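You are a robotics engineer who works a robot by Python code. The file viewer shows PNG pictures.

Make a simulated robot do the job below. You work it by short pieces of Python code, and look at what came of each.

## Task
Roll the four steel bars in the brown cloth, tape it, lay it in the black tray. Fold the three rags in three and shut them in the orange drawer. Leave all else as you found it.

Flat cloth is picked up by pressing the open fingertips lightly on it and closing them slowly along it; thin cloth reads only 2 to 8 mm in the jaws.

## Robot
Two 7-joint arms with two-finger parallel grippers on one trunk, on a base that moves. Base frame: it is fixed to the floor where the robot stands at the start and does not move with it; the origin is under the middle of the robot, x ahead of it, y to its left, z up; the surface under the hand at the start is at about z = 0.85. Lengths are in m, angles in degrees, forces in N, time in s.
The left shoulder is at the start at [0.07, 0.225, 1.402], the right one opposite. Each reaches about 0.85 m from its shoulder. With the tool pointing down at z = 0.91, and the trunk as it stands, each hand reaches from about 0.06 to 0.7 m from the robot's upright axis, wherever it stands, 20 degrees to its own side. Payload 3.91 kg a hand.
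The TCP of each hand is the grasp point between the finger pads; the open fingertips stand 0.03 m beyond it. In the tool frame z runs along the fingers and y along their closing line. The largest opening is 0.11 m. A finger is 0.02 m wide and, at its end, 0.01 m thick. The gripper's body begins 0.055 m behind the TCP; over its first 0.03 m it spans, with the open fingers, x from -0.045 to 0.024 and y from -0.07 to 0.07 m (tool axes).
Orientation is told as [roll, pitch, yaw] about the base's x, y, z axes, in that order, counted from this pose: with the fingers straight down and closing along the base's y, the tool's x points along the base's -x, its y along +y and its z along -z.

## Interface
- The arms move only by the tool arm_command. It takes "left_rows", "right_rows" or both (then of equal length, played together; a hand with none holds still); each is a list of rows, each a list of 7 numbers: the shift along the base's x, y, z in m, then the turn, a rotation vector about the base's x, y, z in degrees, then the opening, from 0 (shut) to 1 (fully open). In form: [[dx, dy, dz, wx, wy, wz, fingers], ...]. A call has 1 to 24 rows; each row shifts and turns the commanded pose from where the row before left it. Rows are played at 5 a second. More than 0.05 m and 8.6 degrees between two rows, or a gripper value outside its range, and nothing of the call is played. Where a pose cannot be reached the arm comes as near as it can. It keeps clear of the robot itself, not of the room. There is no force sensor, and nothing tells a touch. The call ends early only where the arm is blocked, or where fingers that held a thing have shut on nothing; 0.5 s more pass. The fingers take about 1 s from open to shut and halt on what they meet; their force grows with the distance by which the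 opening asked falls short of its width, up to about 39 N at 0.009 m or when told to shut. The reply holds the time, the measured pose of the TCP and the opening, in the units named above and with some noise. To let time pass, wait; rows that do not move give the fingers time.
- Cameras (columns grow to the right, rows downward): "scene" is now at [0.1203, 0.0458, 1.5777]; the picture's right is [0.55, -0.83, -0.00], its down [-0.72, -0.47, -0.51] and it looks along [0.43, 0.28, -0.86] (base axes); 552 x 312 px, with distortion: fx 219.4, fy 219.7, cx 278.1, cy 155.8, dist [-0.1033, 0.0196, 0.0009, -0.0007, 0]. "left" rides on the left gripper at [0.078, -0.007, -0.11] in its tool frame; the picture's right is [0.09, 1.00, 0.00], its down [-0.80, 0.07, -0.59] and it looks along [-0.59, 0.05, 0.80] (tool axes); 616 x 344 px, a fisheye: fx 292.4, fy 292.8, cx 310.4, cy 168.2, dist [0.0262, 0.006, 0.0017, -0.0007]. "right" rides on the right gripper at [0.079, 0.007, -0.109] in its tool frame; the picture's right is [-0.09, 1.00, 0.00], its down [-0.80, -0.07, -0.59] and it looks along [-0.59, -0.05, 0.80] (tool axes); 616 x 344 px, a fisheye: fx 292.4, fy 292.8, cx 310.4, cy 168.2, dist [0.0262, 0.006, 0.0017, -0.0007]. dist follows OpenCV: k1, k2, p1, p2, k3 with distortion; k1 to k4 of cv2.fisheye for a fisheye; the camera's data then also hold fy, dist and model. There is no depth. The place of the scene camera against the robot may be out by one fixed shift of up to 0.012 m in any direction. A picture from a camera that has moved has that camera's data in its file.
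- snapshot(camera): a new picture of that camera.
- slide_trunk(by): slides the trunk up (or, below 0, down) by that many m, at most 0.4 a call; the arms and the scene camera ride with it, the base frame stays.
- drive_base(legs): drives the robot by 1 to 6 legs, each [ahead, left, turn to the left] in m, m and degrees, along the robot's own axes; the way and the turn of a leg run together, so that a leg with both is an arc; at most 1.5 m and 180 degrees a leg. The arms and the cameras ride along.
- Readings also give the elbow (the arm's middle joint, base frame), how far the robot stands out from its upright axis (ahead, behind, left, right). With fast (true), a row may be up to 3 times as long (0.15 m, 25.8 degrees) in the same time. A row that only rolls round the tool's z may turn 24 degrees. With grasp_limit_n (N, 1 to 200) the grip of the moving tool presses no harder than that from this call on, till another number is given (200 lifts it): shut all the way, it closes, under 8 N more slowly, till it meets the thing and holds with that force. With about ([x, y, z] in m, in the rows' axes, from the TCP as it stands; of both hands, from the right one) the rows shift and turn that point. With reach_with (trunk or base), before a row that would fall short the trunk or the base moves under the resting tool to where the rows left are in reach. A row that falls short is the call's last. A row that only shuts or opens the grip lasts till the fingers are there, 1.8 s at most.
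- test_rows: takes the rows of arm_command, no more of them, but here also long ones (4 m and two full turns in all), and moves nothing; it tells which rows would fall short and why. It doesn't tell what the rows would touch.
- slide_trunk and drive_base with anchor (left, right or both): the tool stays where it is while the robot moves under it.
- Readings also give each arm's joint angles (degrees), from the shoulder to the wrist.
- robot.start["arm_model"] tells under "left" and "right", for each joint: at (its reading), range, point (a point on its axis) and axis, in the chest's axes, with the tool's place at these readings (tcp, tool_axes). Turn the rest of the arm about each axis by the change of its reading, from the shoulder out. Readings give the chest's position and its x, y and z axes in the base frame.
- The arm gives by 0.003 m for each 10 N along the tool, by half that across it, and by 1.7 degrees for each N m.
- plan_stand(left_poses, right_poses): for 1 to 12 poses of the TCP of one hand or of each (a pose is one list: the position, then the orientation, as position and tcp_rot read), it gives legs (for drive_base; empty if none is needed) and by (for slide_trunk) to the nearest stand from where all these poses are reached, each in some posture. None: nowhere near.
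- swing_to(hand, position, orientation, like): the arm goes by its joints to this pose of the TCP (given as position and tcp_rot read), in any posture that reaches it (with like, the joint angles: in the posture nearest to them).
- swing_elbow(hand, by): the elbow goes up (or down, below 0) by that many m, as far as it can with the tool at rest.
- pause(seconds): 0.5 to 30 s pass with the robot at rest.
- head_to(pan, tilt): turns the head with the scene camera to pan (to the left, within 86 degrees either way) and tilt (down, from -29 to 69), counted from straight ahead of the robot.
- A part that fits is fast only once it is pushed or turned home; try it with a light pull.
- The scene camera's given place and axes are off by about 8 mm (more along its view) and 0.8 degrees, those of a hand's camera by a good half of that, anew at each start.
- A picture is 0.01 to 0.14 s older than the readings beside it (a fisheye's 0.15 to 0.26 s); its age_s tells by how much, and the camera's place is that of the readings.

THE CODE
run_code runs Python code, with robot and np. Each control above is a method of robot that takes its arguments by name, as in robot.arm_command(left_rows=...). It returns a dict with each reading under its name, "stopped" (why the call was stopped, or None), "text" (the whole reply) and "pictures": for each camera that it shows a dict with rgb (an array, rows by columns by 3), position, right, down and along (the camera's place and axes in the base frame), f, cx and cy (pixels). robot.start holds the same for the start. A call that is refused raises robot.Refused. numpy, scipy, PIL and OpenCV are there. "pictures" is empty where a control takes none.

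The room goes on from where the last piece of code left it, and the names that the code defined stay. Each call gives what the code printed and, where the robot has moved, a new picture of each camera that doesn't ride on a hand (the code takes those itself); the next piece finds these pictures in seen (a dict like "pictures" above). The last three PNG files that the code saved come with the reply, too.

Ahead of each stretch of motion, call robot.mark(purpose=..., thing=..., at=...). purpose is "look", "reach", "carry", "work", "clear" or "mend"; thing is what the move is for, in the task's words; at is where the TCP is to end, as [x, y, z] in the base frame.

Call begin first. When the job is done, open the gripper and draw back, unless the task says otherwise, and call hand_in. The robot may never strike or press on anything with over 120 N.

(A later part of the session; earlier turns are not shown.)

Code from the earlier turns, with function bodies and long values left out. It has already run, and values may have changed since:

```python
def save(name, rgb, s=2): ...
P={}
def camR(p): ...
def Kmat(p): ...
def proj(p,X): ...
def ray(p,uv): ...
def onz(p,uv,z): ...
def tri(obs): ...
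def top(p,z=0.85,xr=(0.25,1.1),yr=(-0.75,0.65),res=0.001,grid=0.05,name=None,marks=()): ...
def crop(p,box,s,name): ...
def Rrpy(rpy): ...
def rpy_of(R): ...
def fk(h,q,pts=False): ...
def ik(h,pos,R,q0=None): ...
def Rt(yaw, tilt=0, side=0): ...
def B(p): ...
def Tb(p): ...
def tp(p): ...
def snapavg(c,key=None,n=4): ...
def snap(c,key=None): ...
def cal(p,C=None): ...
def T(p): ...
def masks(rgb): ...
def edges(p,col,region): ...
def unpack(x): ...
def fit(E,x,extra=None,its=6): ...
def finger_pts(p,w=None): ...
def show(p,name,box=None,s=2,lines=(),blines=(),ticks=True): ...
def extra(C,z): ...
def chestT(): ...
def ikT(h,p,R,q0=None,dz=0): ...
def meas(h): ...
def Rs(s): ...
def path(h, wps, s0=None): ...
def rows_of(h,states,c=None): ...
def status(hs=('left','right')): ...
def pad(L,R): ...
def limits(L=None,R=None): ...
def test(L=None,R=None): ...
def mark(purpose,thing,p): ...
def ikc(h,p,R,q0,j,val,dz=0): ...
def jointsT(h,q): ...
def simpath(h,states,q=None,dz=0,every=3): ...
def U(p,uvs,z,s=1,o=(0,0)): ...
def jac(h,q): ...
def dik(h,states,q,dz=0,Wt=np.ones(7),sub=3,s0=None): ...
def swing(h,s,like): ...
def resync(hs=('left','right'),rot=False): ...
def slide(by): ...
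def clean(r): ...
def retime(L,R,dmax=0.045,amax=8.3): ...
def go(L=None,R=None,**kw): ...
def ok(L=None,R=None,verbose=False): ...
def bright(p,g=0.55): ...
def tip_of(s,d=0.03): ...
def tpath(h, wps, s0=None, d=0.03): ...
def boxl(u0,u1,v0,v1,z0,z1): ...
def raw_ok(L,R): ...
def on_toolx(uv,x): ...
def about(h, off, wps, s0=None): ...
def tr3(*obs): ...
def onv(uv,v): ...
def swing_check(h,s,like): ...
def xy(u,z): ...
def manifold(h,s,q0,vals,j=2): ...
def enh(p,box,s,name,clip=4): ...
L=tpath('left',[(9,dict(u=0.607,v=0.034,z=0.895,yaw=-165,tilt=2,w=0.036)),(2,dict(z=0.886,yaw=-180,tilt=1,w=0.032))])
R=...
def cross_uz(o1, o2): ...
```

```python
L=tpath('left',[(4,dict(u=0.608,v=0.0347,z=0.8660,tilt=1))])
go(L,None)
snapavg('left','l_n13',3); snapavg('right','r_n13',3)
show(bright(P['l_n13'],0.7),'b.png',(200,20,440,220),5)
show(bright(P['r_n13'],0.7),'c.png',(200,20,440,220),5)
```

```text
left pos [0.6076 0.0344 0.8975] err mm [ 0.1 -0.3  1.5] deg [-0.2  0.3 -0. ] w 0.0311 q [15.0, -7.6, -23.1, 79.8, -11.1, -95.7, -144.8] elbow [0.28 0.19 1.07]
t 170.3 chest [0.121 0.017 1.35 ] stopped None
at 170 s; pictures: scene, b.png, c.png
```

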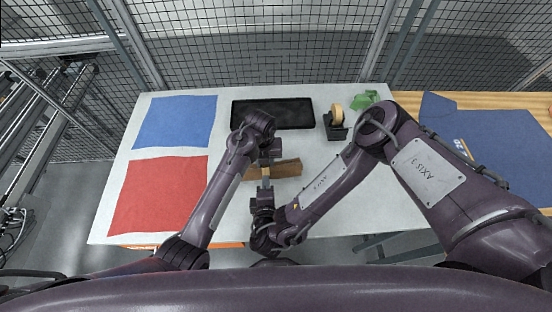

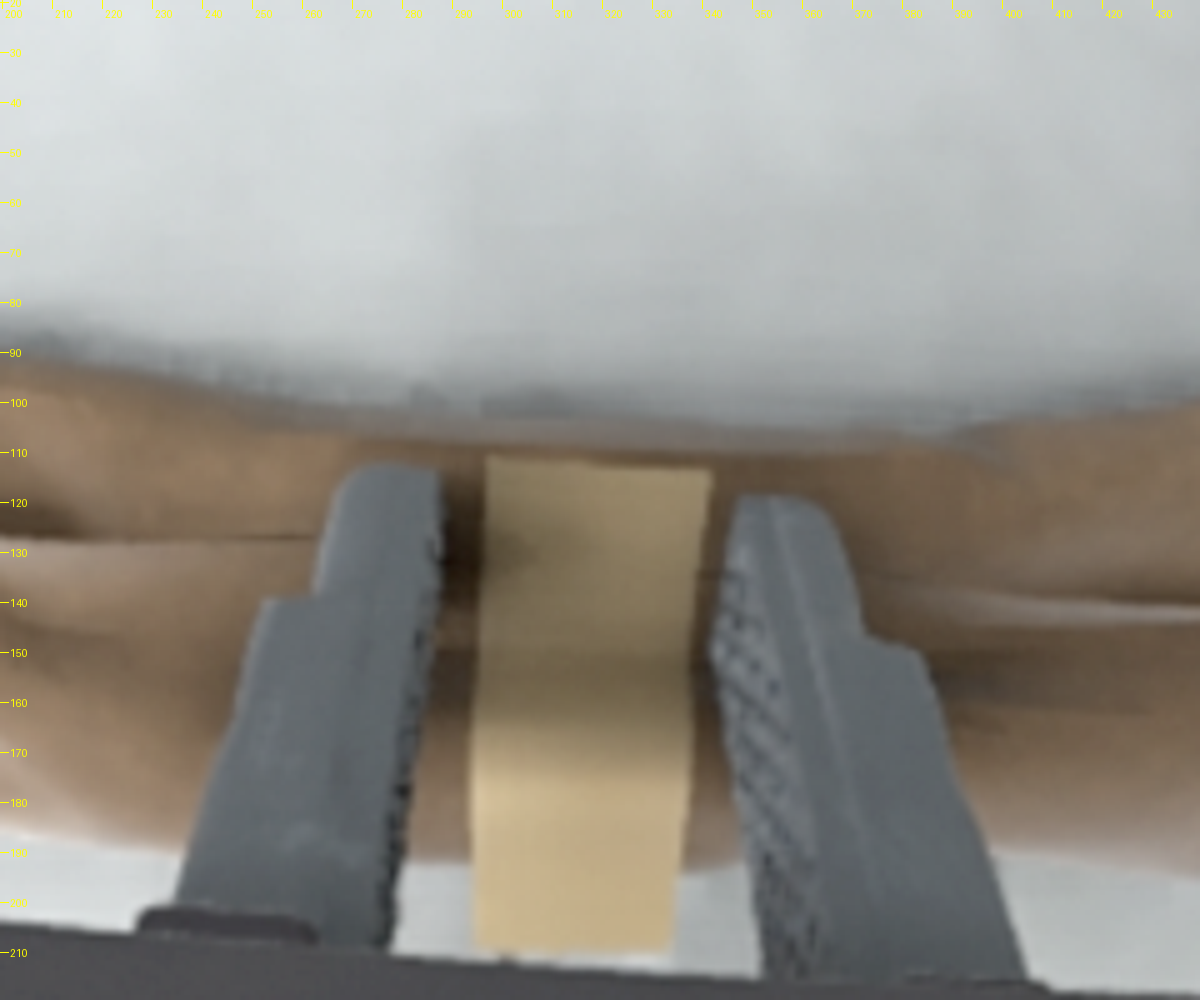

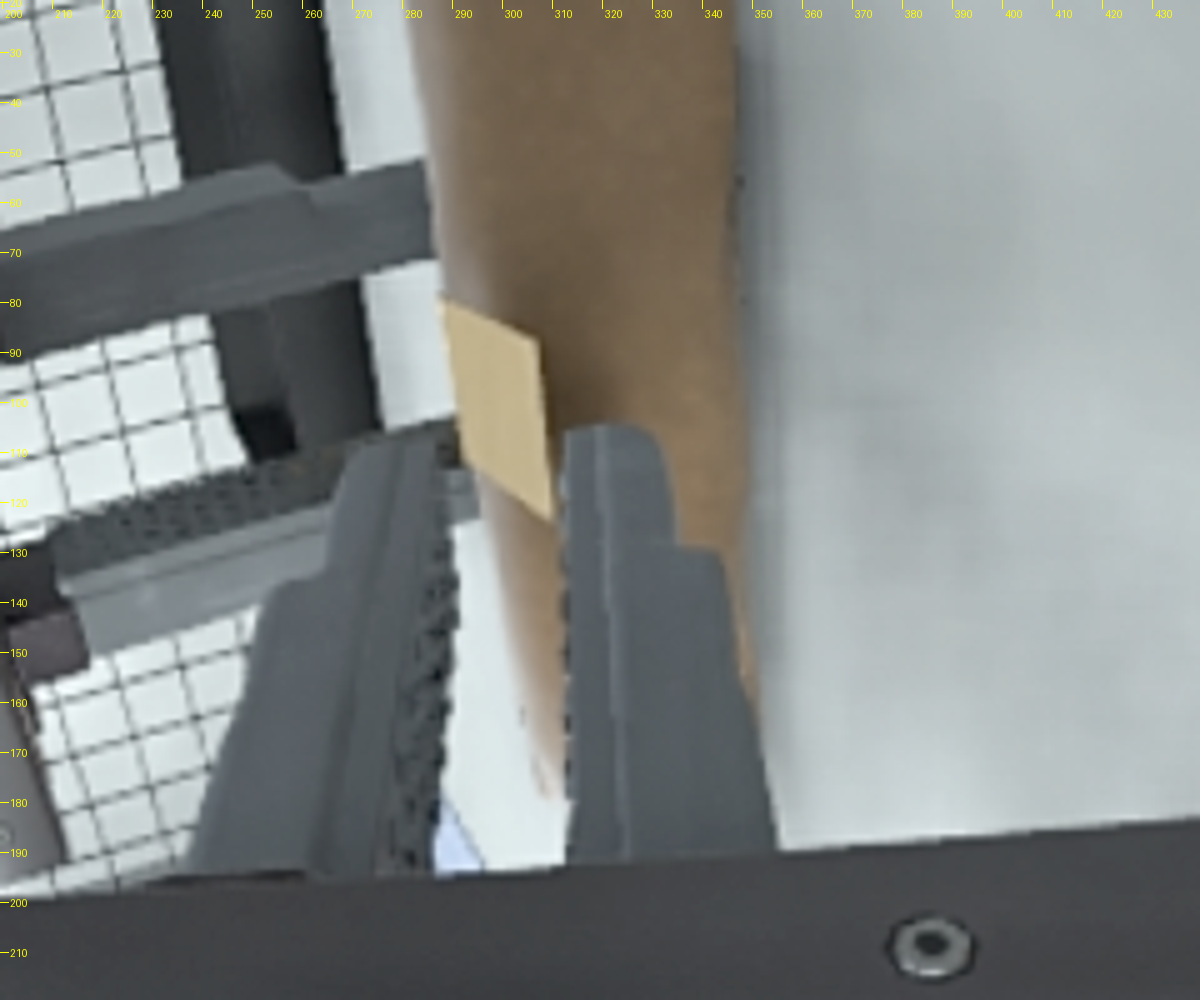

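```python
n2=tr3(('r_n13',(307,87.5)),('l_n13',(333.5,209)))
n1=tr3(('r_n13',(310,124)),('l_n13',(294,208.5)))
ne=(n1+n2)/2; print(ne)
R=tpath('right',[(2,dict(u=ne[0]-0.004,v=ne[1],z=ne[2]-0.001,w=0.015)),(3,dict(u=ne[0]+0.012,z=ne[2]-0.0015))])
print(ok(None,R))
mark('mend','tape',R[-1])
go(None,R)
snapavg('left','l_n14',2); snapavg('right','r_n14',2)
show(bright(P['l_n14'],0.7),'b.png',(200,20,440,220),5)
show(bright(P['r_n14'],0.7),'c.png',(200,20,440,220),5)
```

```text
[0.562  0.0194 0.8797] [array([0.1, 0.9]), array([ 0.9, -0.2])]
[0.5611 0.0434 0.8804] [array([-0.1,  0.9]), array([ 0.8, -0.4])]
[0.56154779 0.03137875 0.88002245]
True
right pos [0.5456 0.0311 0.8908] err mm [-0.2 -0.2  1. ] deg [-0.1  0.6  0.6] w 0.0152 q [68.9, 0.4, -143.2, 92.3, 12.3, -90.9, 40.6] elbow [ 0.46 -0.2   1.23]
t 171.5 chest [0.121 0.017 1.349] stopped None
at 172 s; pictures: scene, b.png, c.png
```

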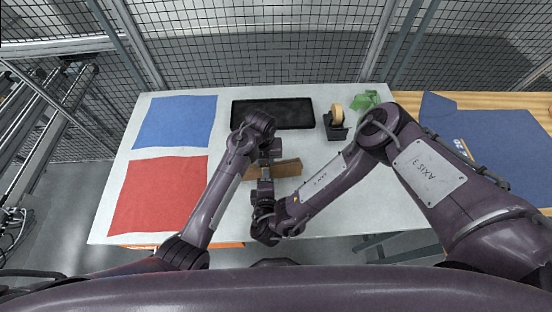

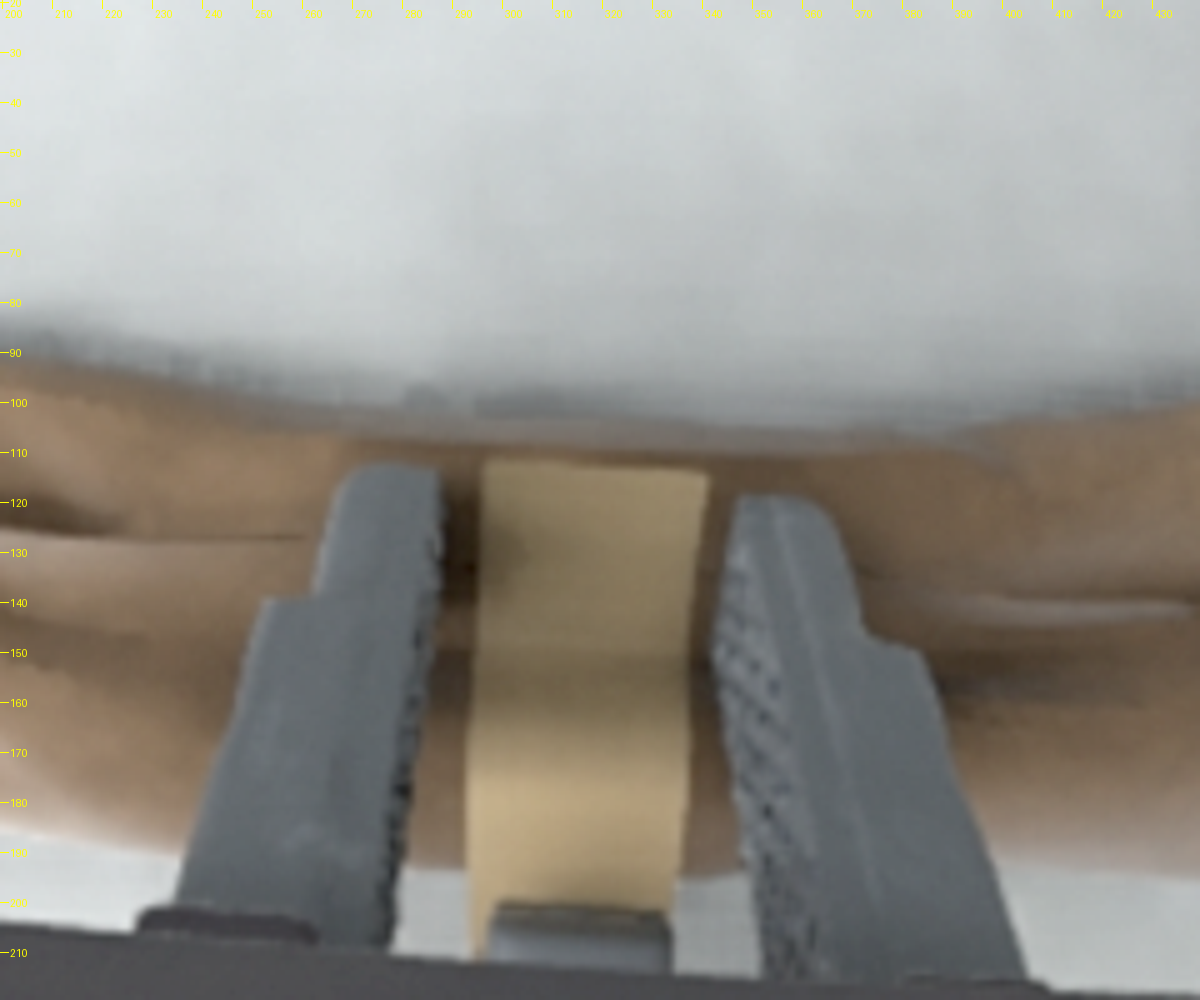

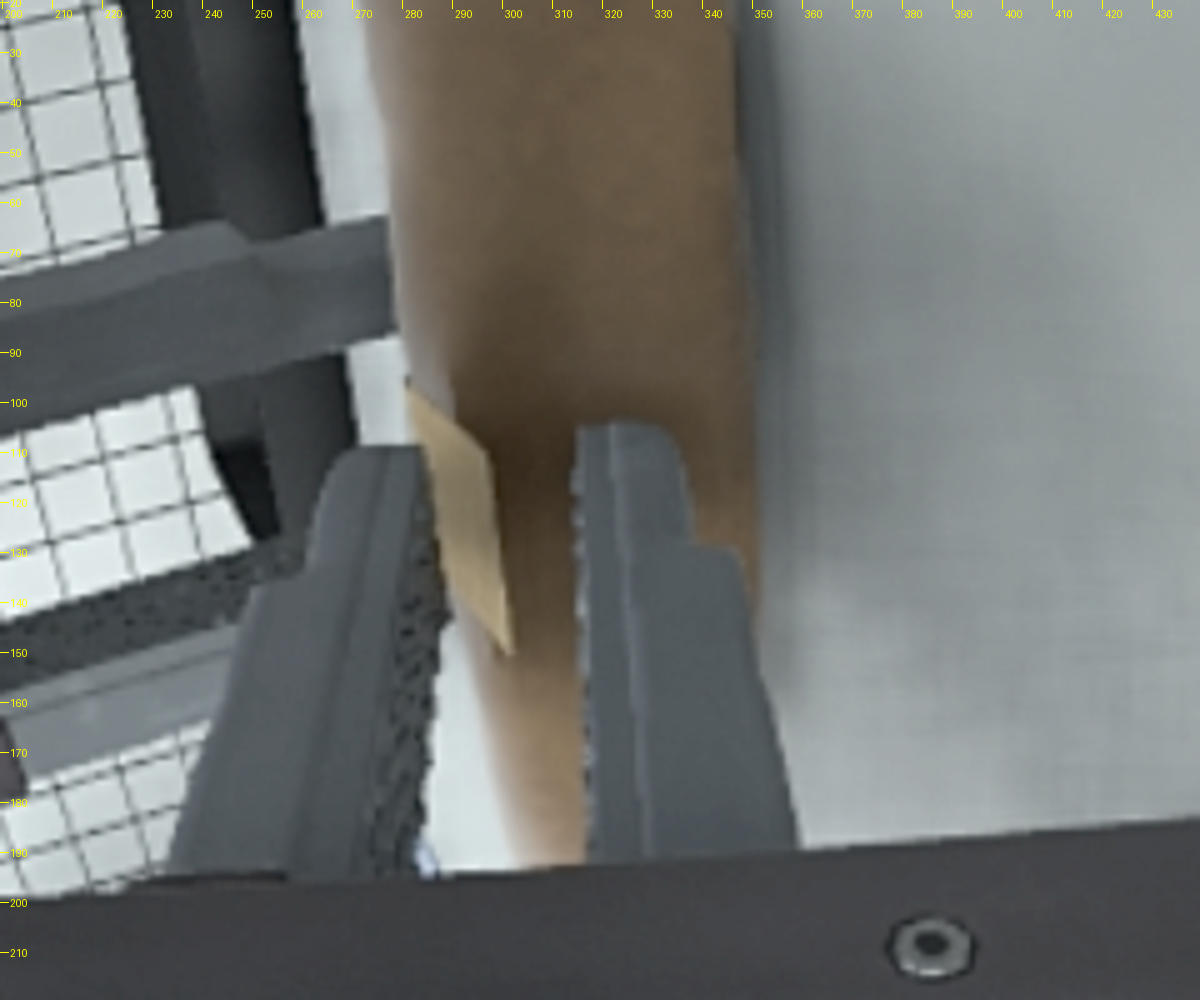

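```python
L=tpath('left',[(2,dict(z=0.8645))])
R=tpath('right',[(3,dict(du=0.0015,dz=0.0035,w=0.0)),(2,dict())])
go(L,R)
R=tpath('right',[(5,dict(u=0.580,z=0.898,tilt=66))])
go(None,R); status(['left'])
snapavg('left','l_n15',2); snapavg('right','r_n15',2)
show(bright(P['l_n15'],0.7),'b.png',(200,20,440,220),5)
show(bright(P['r_n15'],0.7),'c.png',(200,20,440,220),5)
```

```text
left pos [0.6076 0.0342 0.8971] err mm [ 0.2 -0.5  2.6] deg [-0.2  0.2 -0. ] w 0.0311 q [15.0, -7.6, -23.1, 79.7, -11.1, -95.6, -144.7] elbow [0.28 0.19 1.07]
right pos [0.5468 0.0314 0.8939] err mm [-0.5 -0.   0.6] deg [-0.2  0.2  0.6] w 0.0015 q [69.3, 0.3, -143.3, 92.5, 12.3, -91.1, 40.6] elbow [ 0.46 -0.2   1.23]
t 172.9 chest [0.12  0.017 1.349] stopped None
right pos [0.5525 0.0311 0.911 ] err mm [-0.1 -0.3  0.8] deg [-0.   0.7  0.6] w 0.0015 q [70.9, 4.4, -138.9, 96.7, 11.0, -89.4, 37.5] elbow [ 0.46 -0.22  1.24]
t 174.3 chest [0.121 0.017 1.349] stopped None
left pos [0.6076 0.0342 0.8971] err mm [ 0.2 -0.5  2.6] deg [-0.2  0.3 -0. ] w 0.0311 q [15.0, -7.6, -23.1, 79.7, -11.1, -95.7, -144.8] elbow [0.28 0.19 1.07]
t 174.3 chest [0.121 0.017 1.349] stopped None
at 174 s; pictures: scene, b.png, c.png
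```

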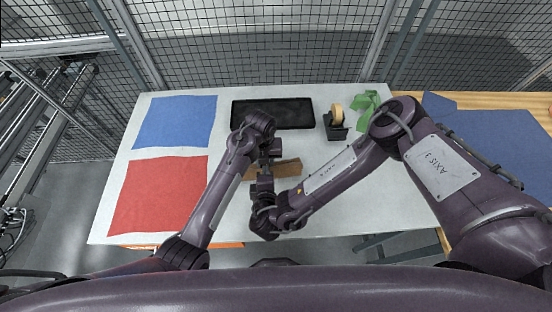

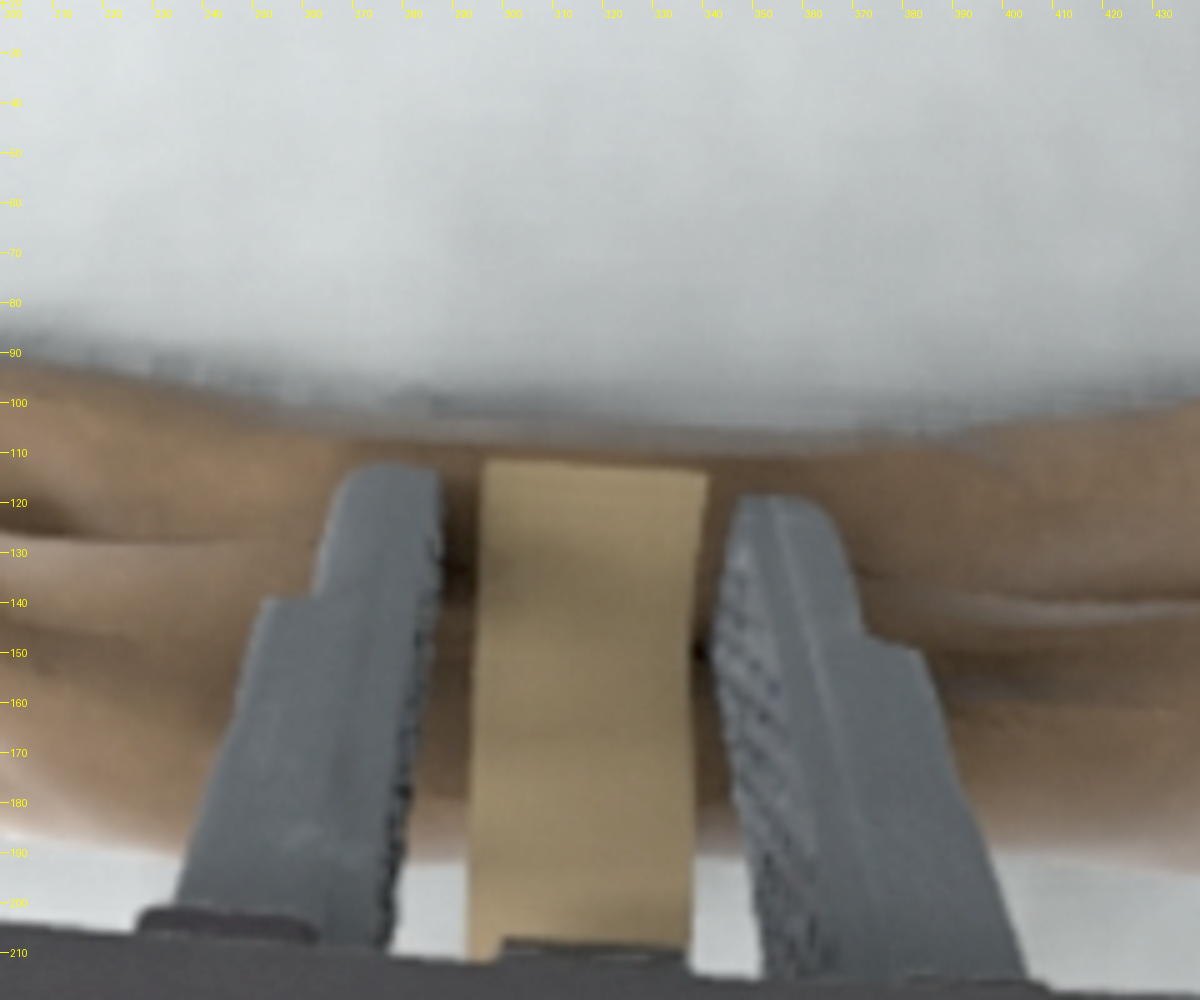

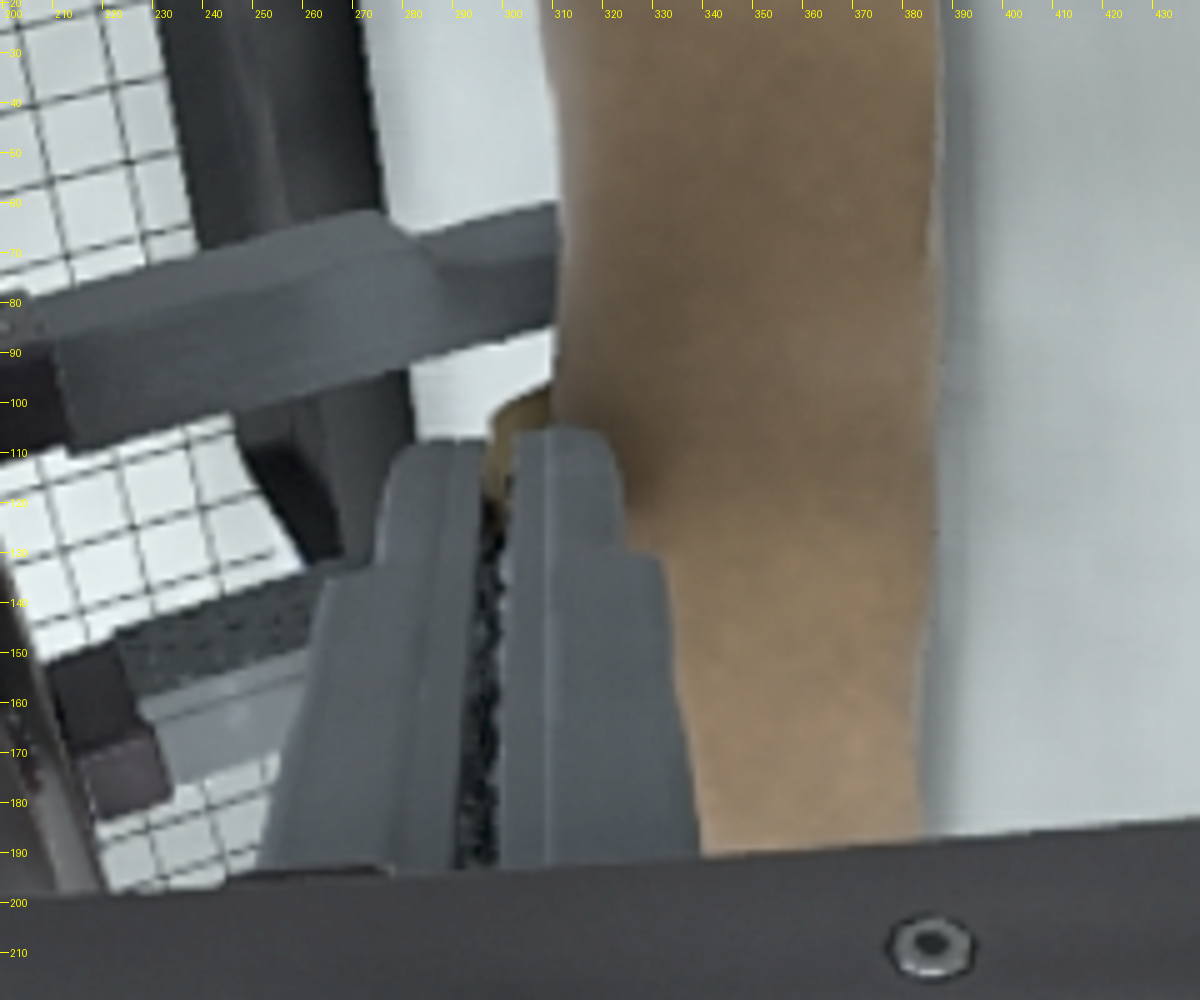

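```python
R=tpath('right',[(5,dict(u=0.583,z=0.915,tilt=65))])
go(None,R); status(['left'])
snapavg('left','l_n16',2); snapavg('right','r_n16',2)
show(bright(P['l_n16'],0.7),'b.png',(200,20,440,220),5)
show(bright(P['r_n16'],0.7),'c.png',(200,20,440,220),5)
```

```text
right pos [0.5553 0.0309 0.9287] err mm [-0.5 -0.5  1. ] deg [0.1 0.3 0.5] w 0.0015 q [72.3, 6.9, -136.3, 100.0, 10.2, -89.6, 35.5] elbow [ 0.47 -0.23  1.25]
t 175.6 chest [0.121 0.017 1.349] stopped None
left pos [0.6076 0.034  0.897 ] err mm [ 0.1 -0.7  2.5] deg [-0.2  0.3 -0. ] w 0.0311 q [15.0, -7.6, -23.1, 79.7, -11.1, -95.6, -144.7] elbow [0.28 0.19 1.07]
t 175.6 chest [0.121 0.017 1.349] stopped None
at 176 s; pictures: scene, b.png, c.png
```

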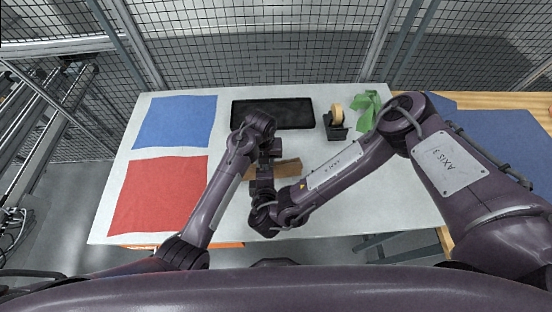

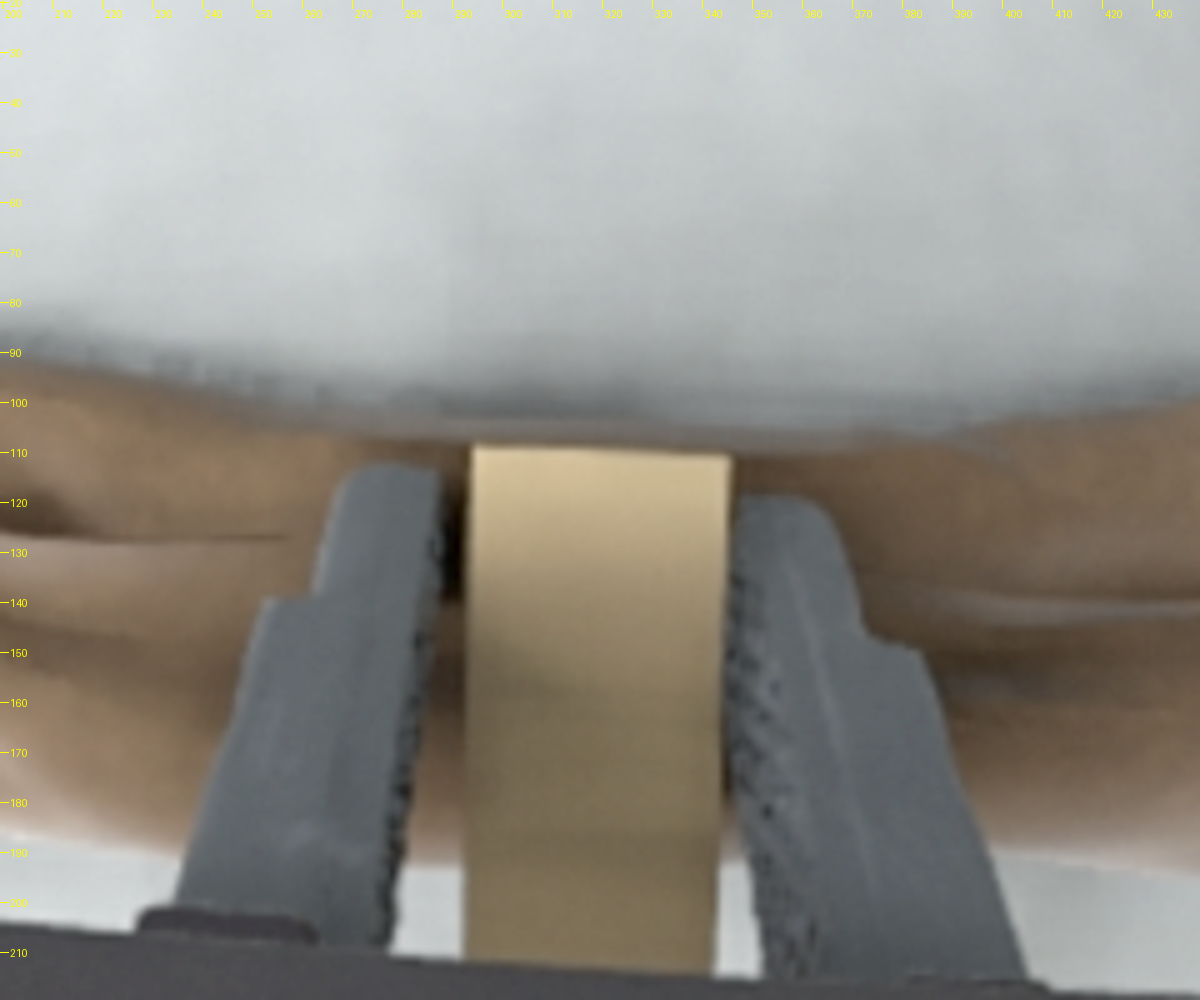

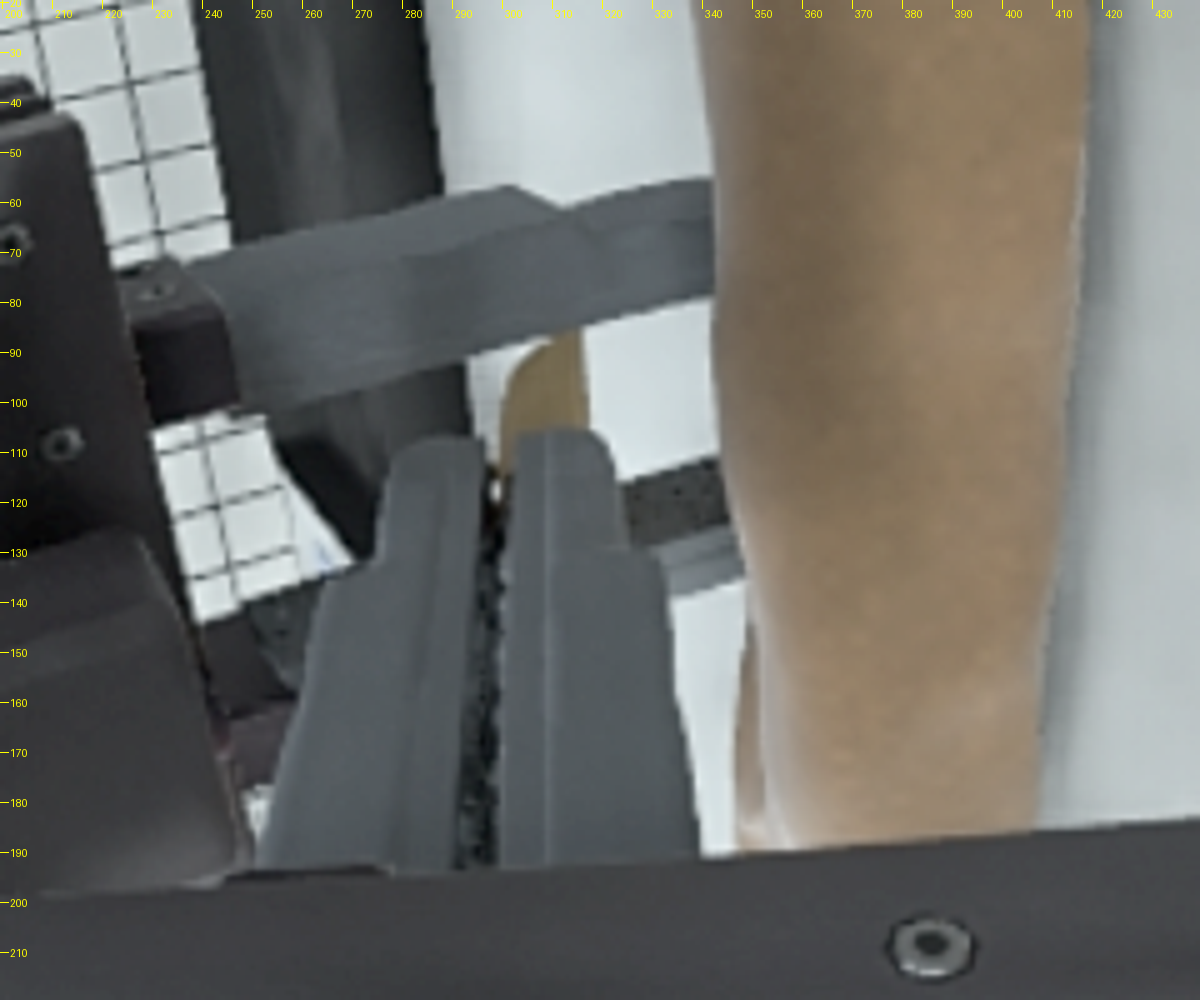

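```python
mark('work','tape',(0.567,0.033,0.908))
L=tpath('left',[(2,dict(z=0.882)),(3,dict(u=0.622,z=0.903)),(3,dict(u=0.621,v=0.032,z=0.897,w=0.0))])
R=tpath('right',[(2,dict()),(3,dict(u=0.588,v=0.032,z=0.904,tilt=63)),(3,dict(u=0.593,z=0.8945,tilt=62))])
print(ok(L,R))
go(L,R)
snapavg('left','l_n17',2); snapavg('right','r_n17',2)
show(bright(P['l_n17'],0.7),'b.png',(200,20,440,220),5)
show(bright(P['r_n17'],0.7),'c.png',(200,20,440,220),5)
```

```text
True
left pos [0.6206 0.0315 0.9276] err mm [ 0.1 -0.5  0.6] deg [-0.2  0.1 -0. ] w 0.0 q [18.3, -7.6, -27.9, 80.8, 10.5, -99.5, -161.6] elbow [0.3  0.19 1.07]
right pos [0.5664 0.0314 0.9095] err mm [-0.1 -0.6  0.9] deg [-0.2  0.6  0.4] w 0.0015 q [68.9, 9.1, -132.7, 96.4, 8.7, -84.7, 33.1] elbow [ 0.46 -0.24  1.23]
t 178.7 chest [0.121 0.017 1.349] stopped None
at 179 s; pictures: scene, b.png, c.png
```

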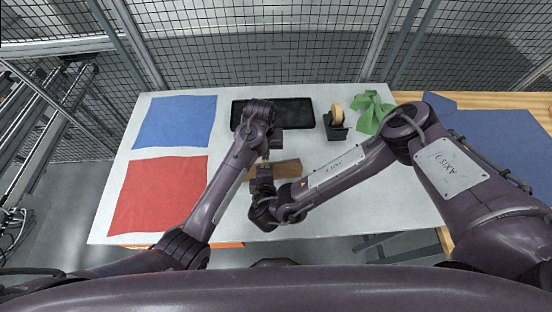

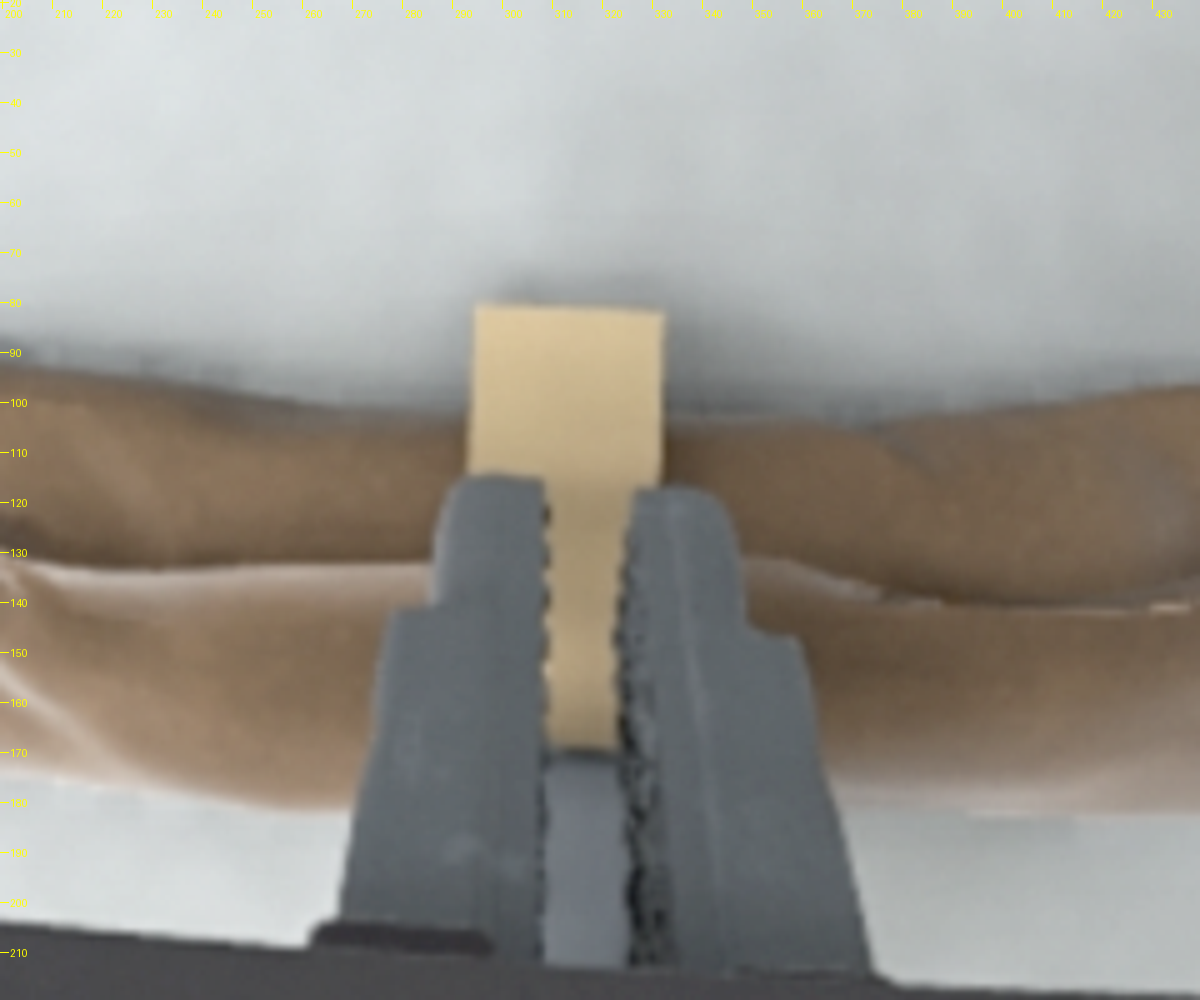

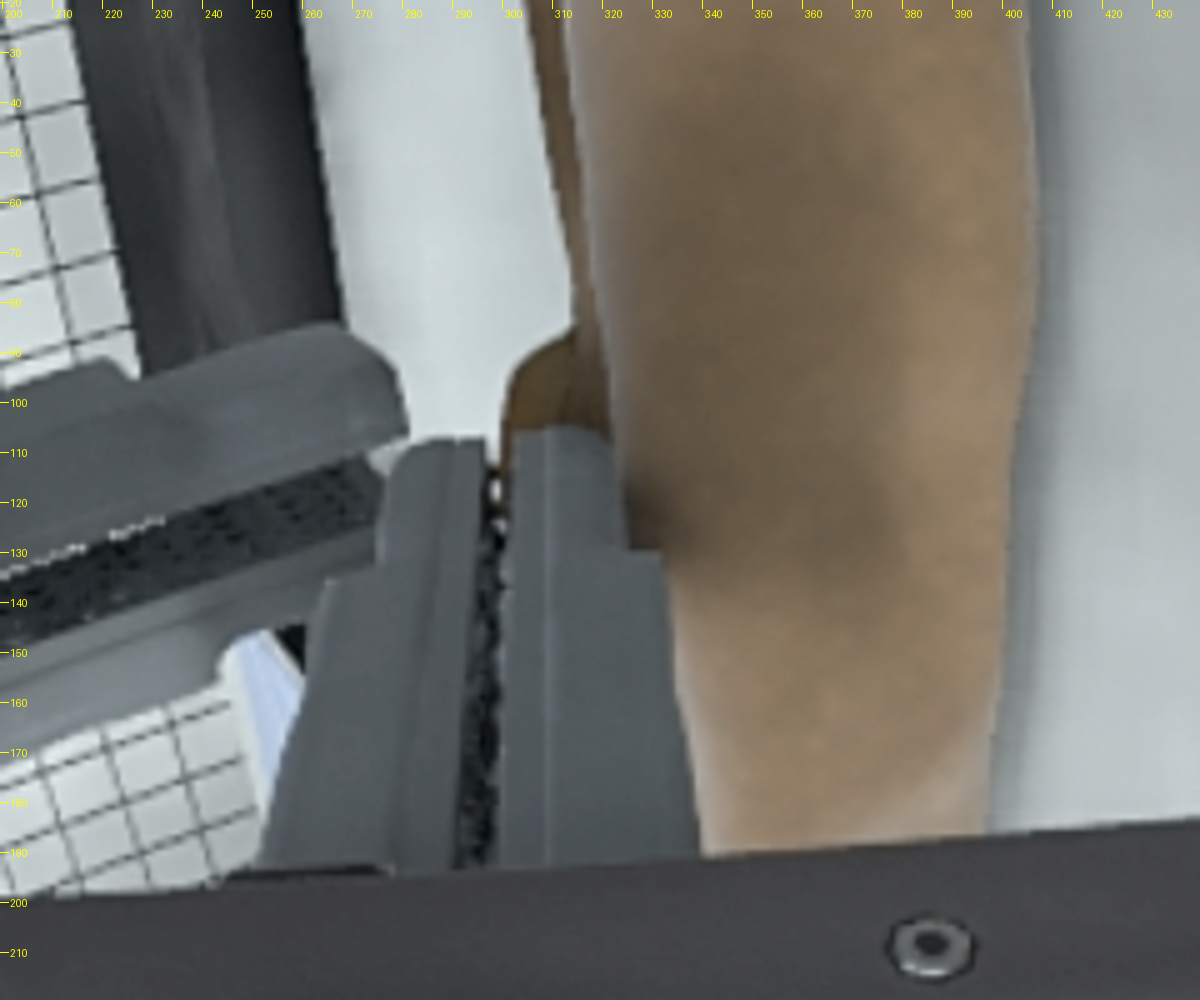

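```python
snapavg('left','l_n17',3)
for z in (0.86,0.865,0.87,0.875):
    a=U(P['l_n17'],[(294.5,80.5),(332.5,82)],z); print(z,a.round(4).tolist(),np.linalg.norm(a[0]-a[1]).round(4))
print('hem',[U(P['l_n17'],[(280,132),(355,131.5)],z)[:,[0,2]].round(4).tolist() for z in (0.872,0.878)])
print('hem',cross_uz(('l_n17',(355,131.5)),('r_n17',(314,75))))
print('far edge',U(P['l_n17'],[(285,103)],0.856).round(4))
show(bright(P['l_n17'],0.7),'b.png',(200,20,440,220),5)
```

```text
0.86 [[0.6357, 0.0467, 0.86], [0.6369, 0.0226, 0.86]] 0.0241
0.865 [[0.6374, 0.0465, 0.865], [0.6385, 0.0231, 0.865]] 0.0234
0.87 [[0.6391, 0.0464, 0.87], [0.6402, 0.0237, 0.87]] 0.0228
0.875 [[0.6408, 0.0462, 0.875], [0.6419, 0.0242, 0.875]] 0.0221
hem [[[0.6042, 0.872], [0.609, 0.872]], [[0.6075, 0.878], [0.6121, 0.878]]]
hem (array([0.6106, 0.8751]), [0.006, 0.013])
far edge [[0.6179 0.0522 0.856 ]]
at 179 s; pictures: b.png
```

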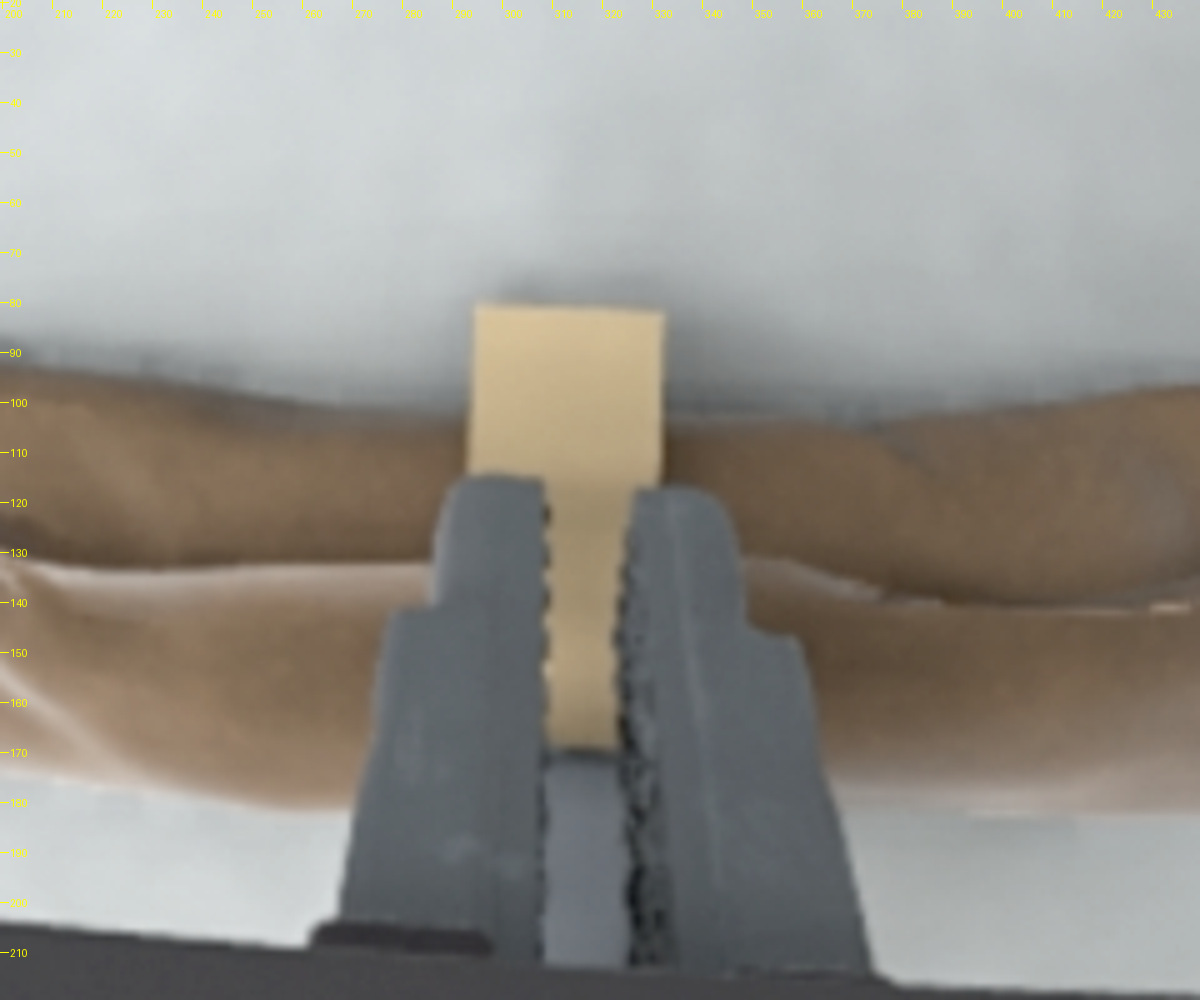

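```python
L=tpath('left',[(2,dict(u=0.618,v=0.0348,z=0.886)),(5,dict(u=0.617,z=0.8635)),(2,dict())])
R=tpath('right',[(2,dict()),(5,dict(u=0.5945,z=0.8935)),(2,dict())])
print(ok(L,R))
go(L,R)
snapavg('left','l_n18',2); snapavg('right','r_n18',2)
show(bright(P['l_n18'],0.7),'b.png',(200,20,440,220),5)
show(bright(P['r_n18'],0.7),'c.png',(200,20,440,220),5)
```

```text
True
left pos [0.6173 0.0343 0.8971] err mm [ 0.8 -0.5  3.6] deg [-0.3  0.1 -0. ] w 0.0 q [16.7, -7.6, -27.1, 77.8, 9.4, -95.0, -161.4] elbow [0.29 0.19 1.07]
right pos [0.568  0.0315 0.9079] err mm [-0.  -0.5  0.3] deg [-0.2  0.8  0.4] w 0.0015 q [68.7, 9.1, -132.5, 96.0, 8.6, -84.2, 33.0] elbow [ 0.46 -0.24  1.23]
t 180.6 chest [0.121 0.017 1.349] stopped None
at 181 s; pictures: scene, b.png, c.png
```

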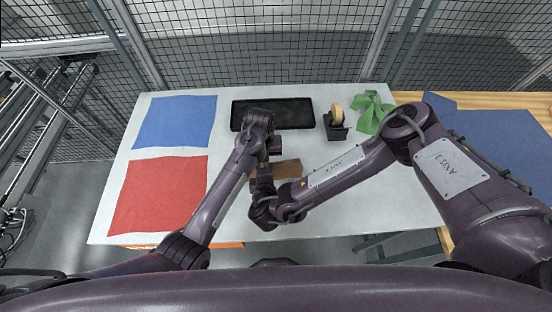

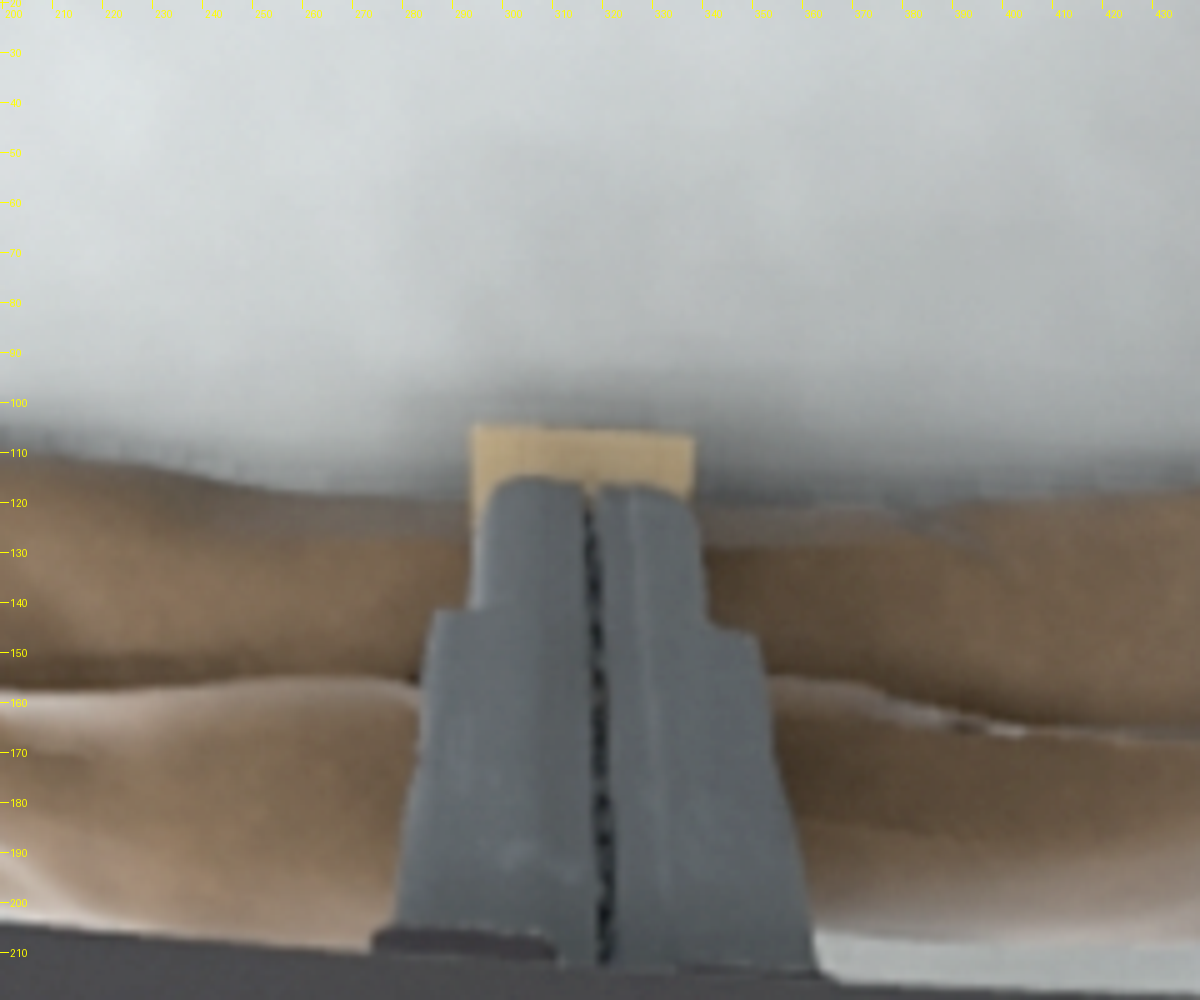

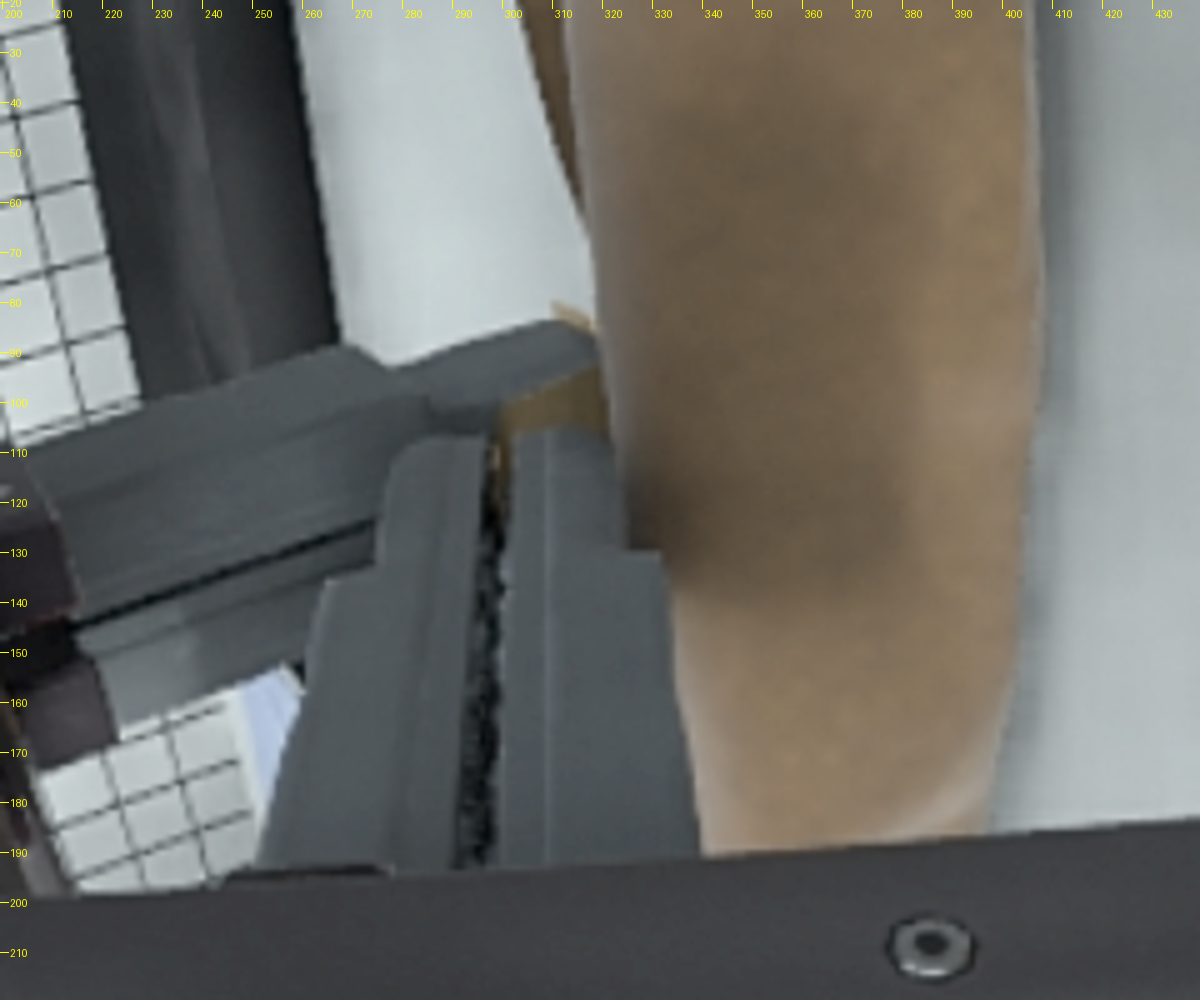

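```python
R=tpath('right',[(3,dict(du=0.001,dz=0.0045,w=0.014)),(1,dict()),(4,dict(u=0.562,z=0.908))])
mark('clear','tape',R[-1])
go(None,R); status(['left'])
snapavg('left','l_n19',2); snapavg('right','r_n19',2)
show(bright(P['l_n19'],0.7),'b.png',(200,20,440,220),5)
show(bright(P['r_n19'],0.7),'c.png',(200,20,440,220),5)
```

```text
right pos [0.5353 0.0315 0.9233] err mm [-0.2 -0.5  1.2] deg [-0.2  0.4  0.4] w 0.0144 q [70.0, 8.3, -134.3, 102.0, 9.3, -90.2, 34.1] elbow [ 0.46 -0.24  1.23]
t 183.1 chest [0.121 0.016 1.349] stopped None
left pos [0.6172 0.0344 0.8962] err mm [ 0.7 -0.4  2.7] deg [-0.3  0.  -0. ] w 0.0 q [16.6, -7.6, -27.1, 77.7, 9.4, -94.8, -161.4] elbow [0.29 0.19 1.07]
t 183.1 chest [0.121 0.016 1.349] stopped None
at 183 s; pictures: scene, b.png, c.png
```

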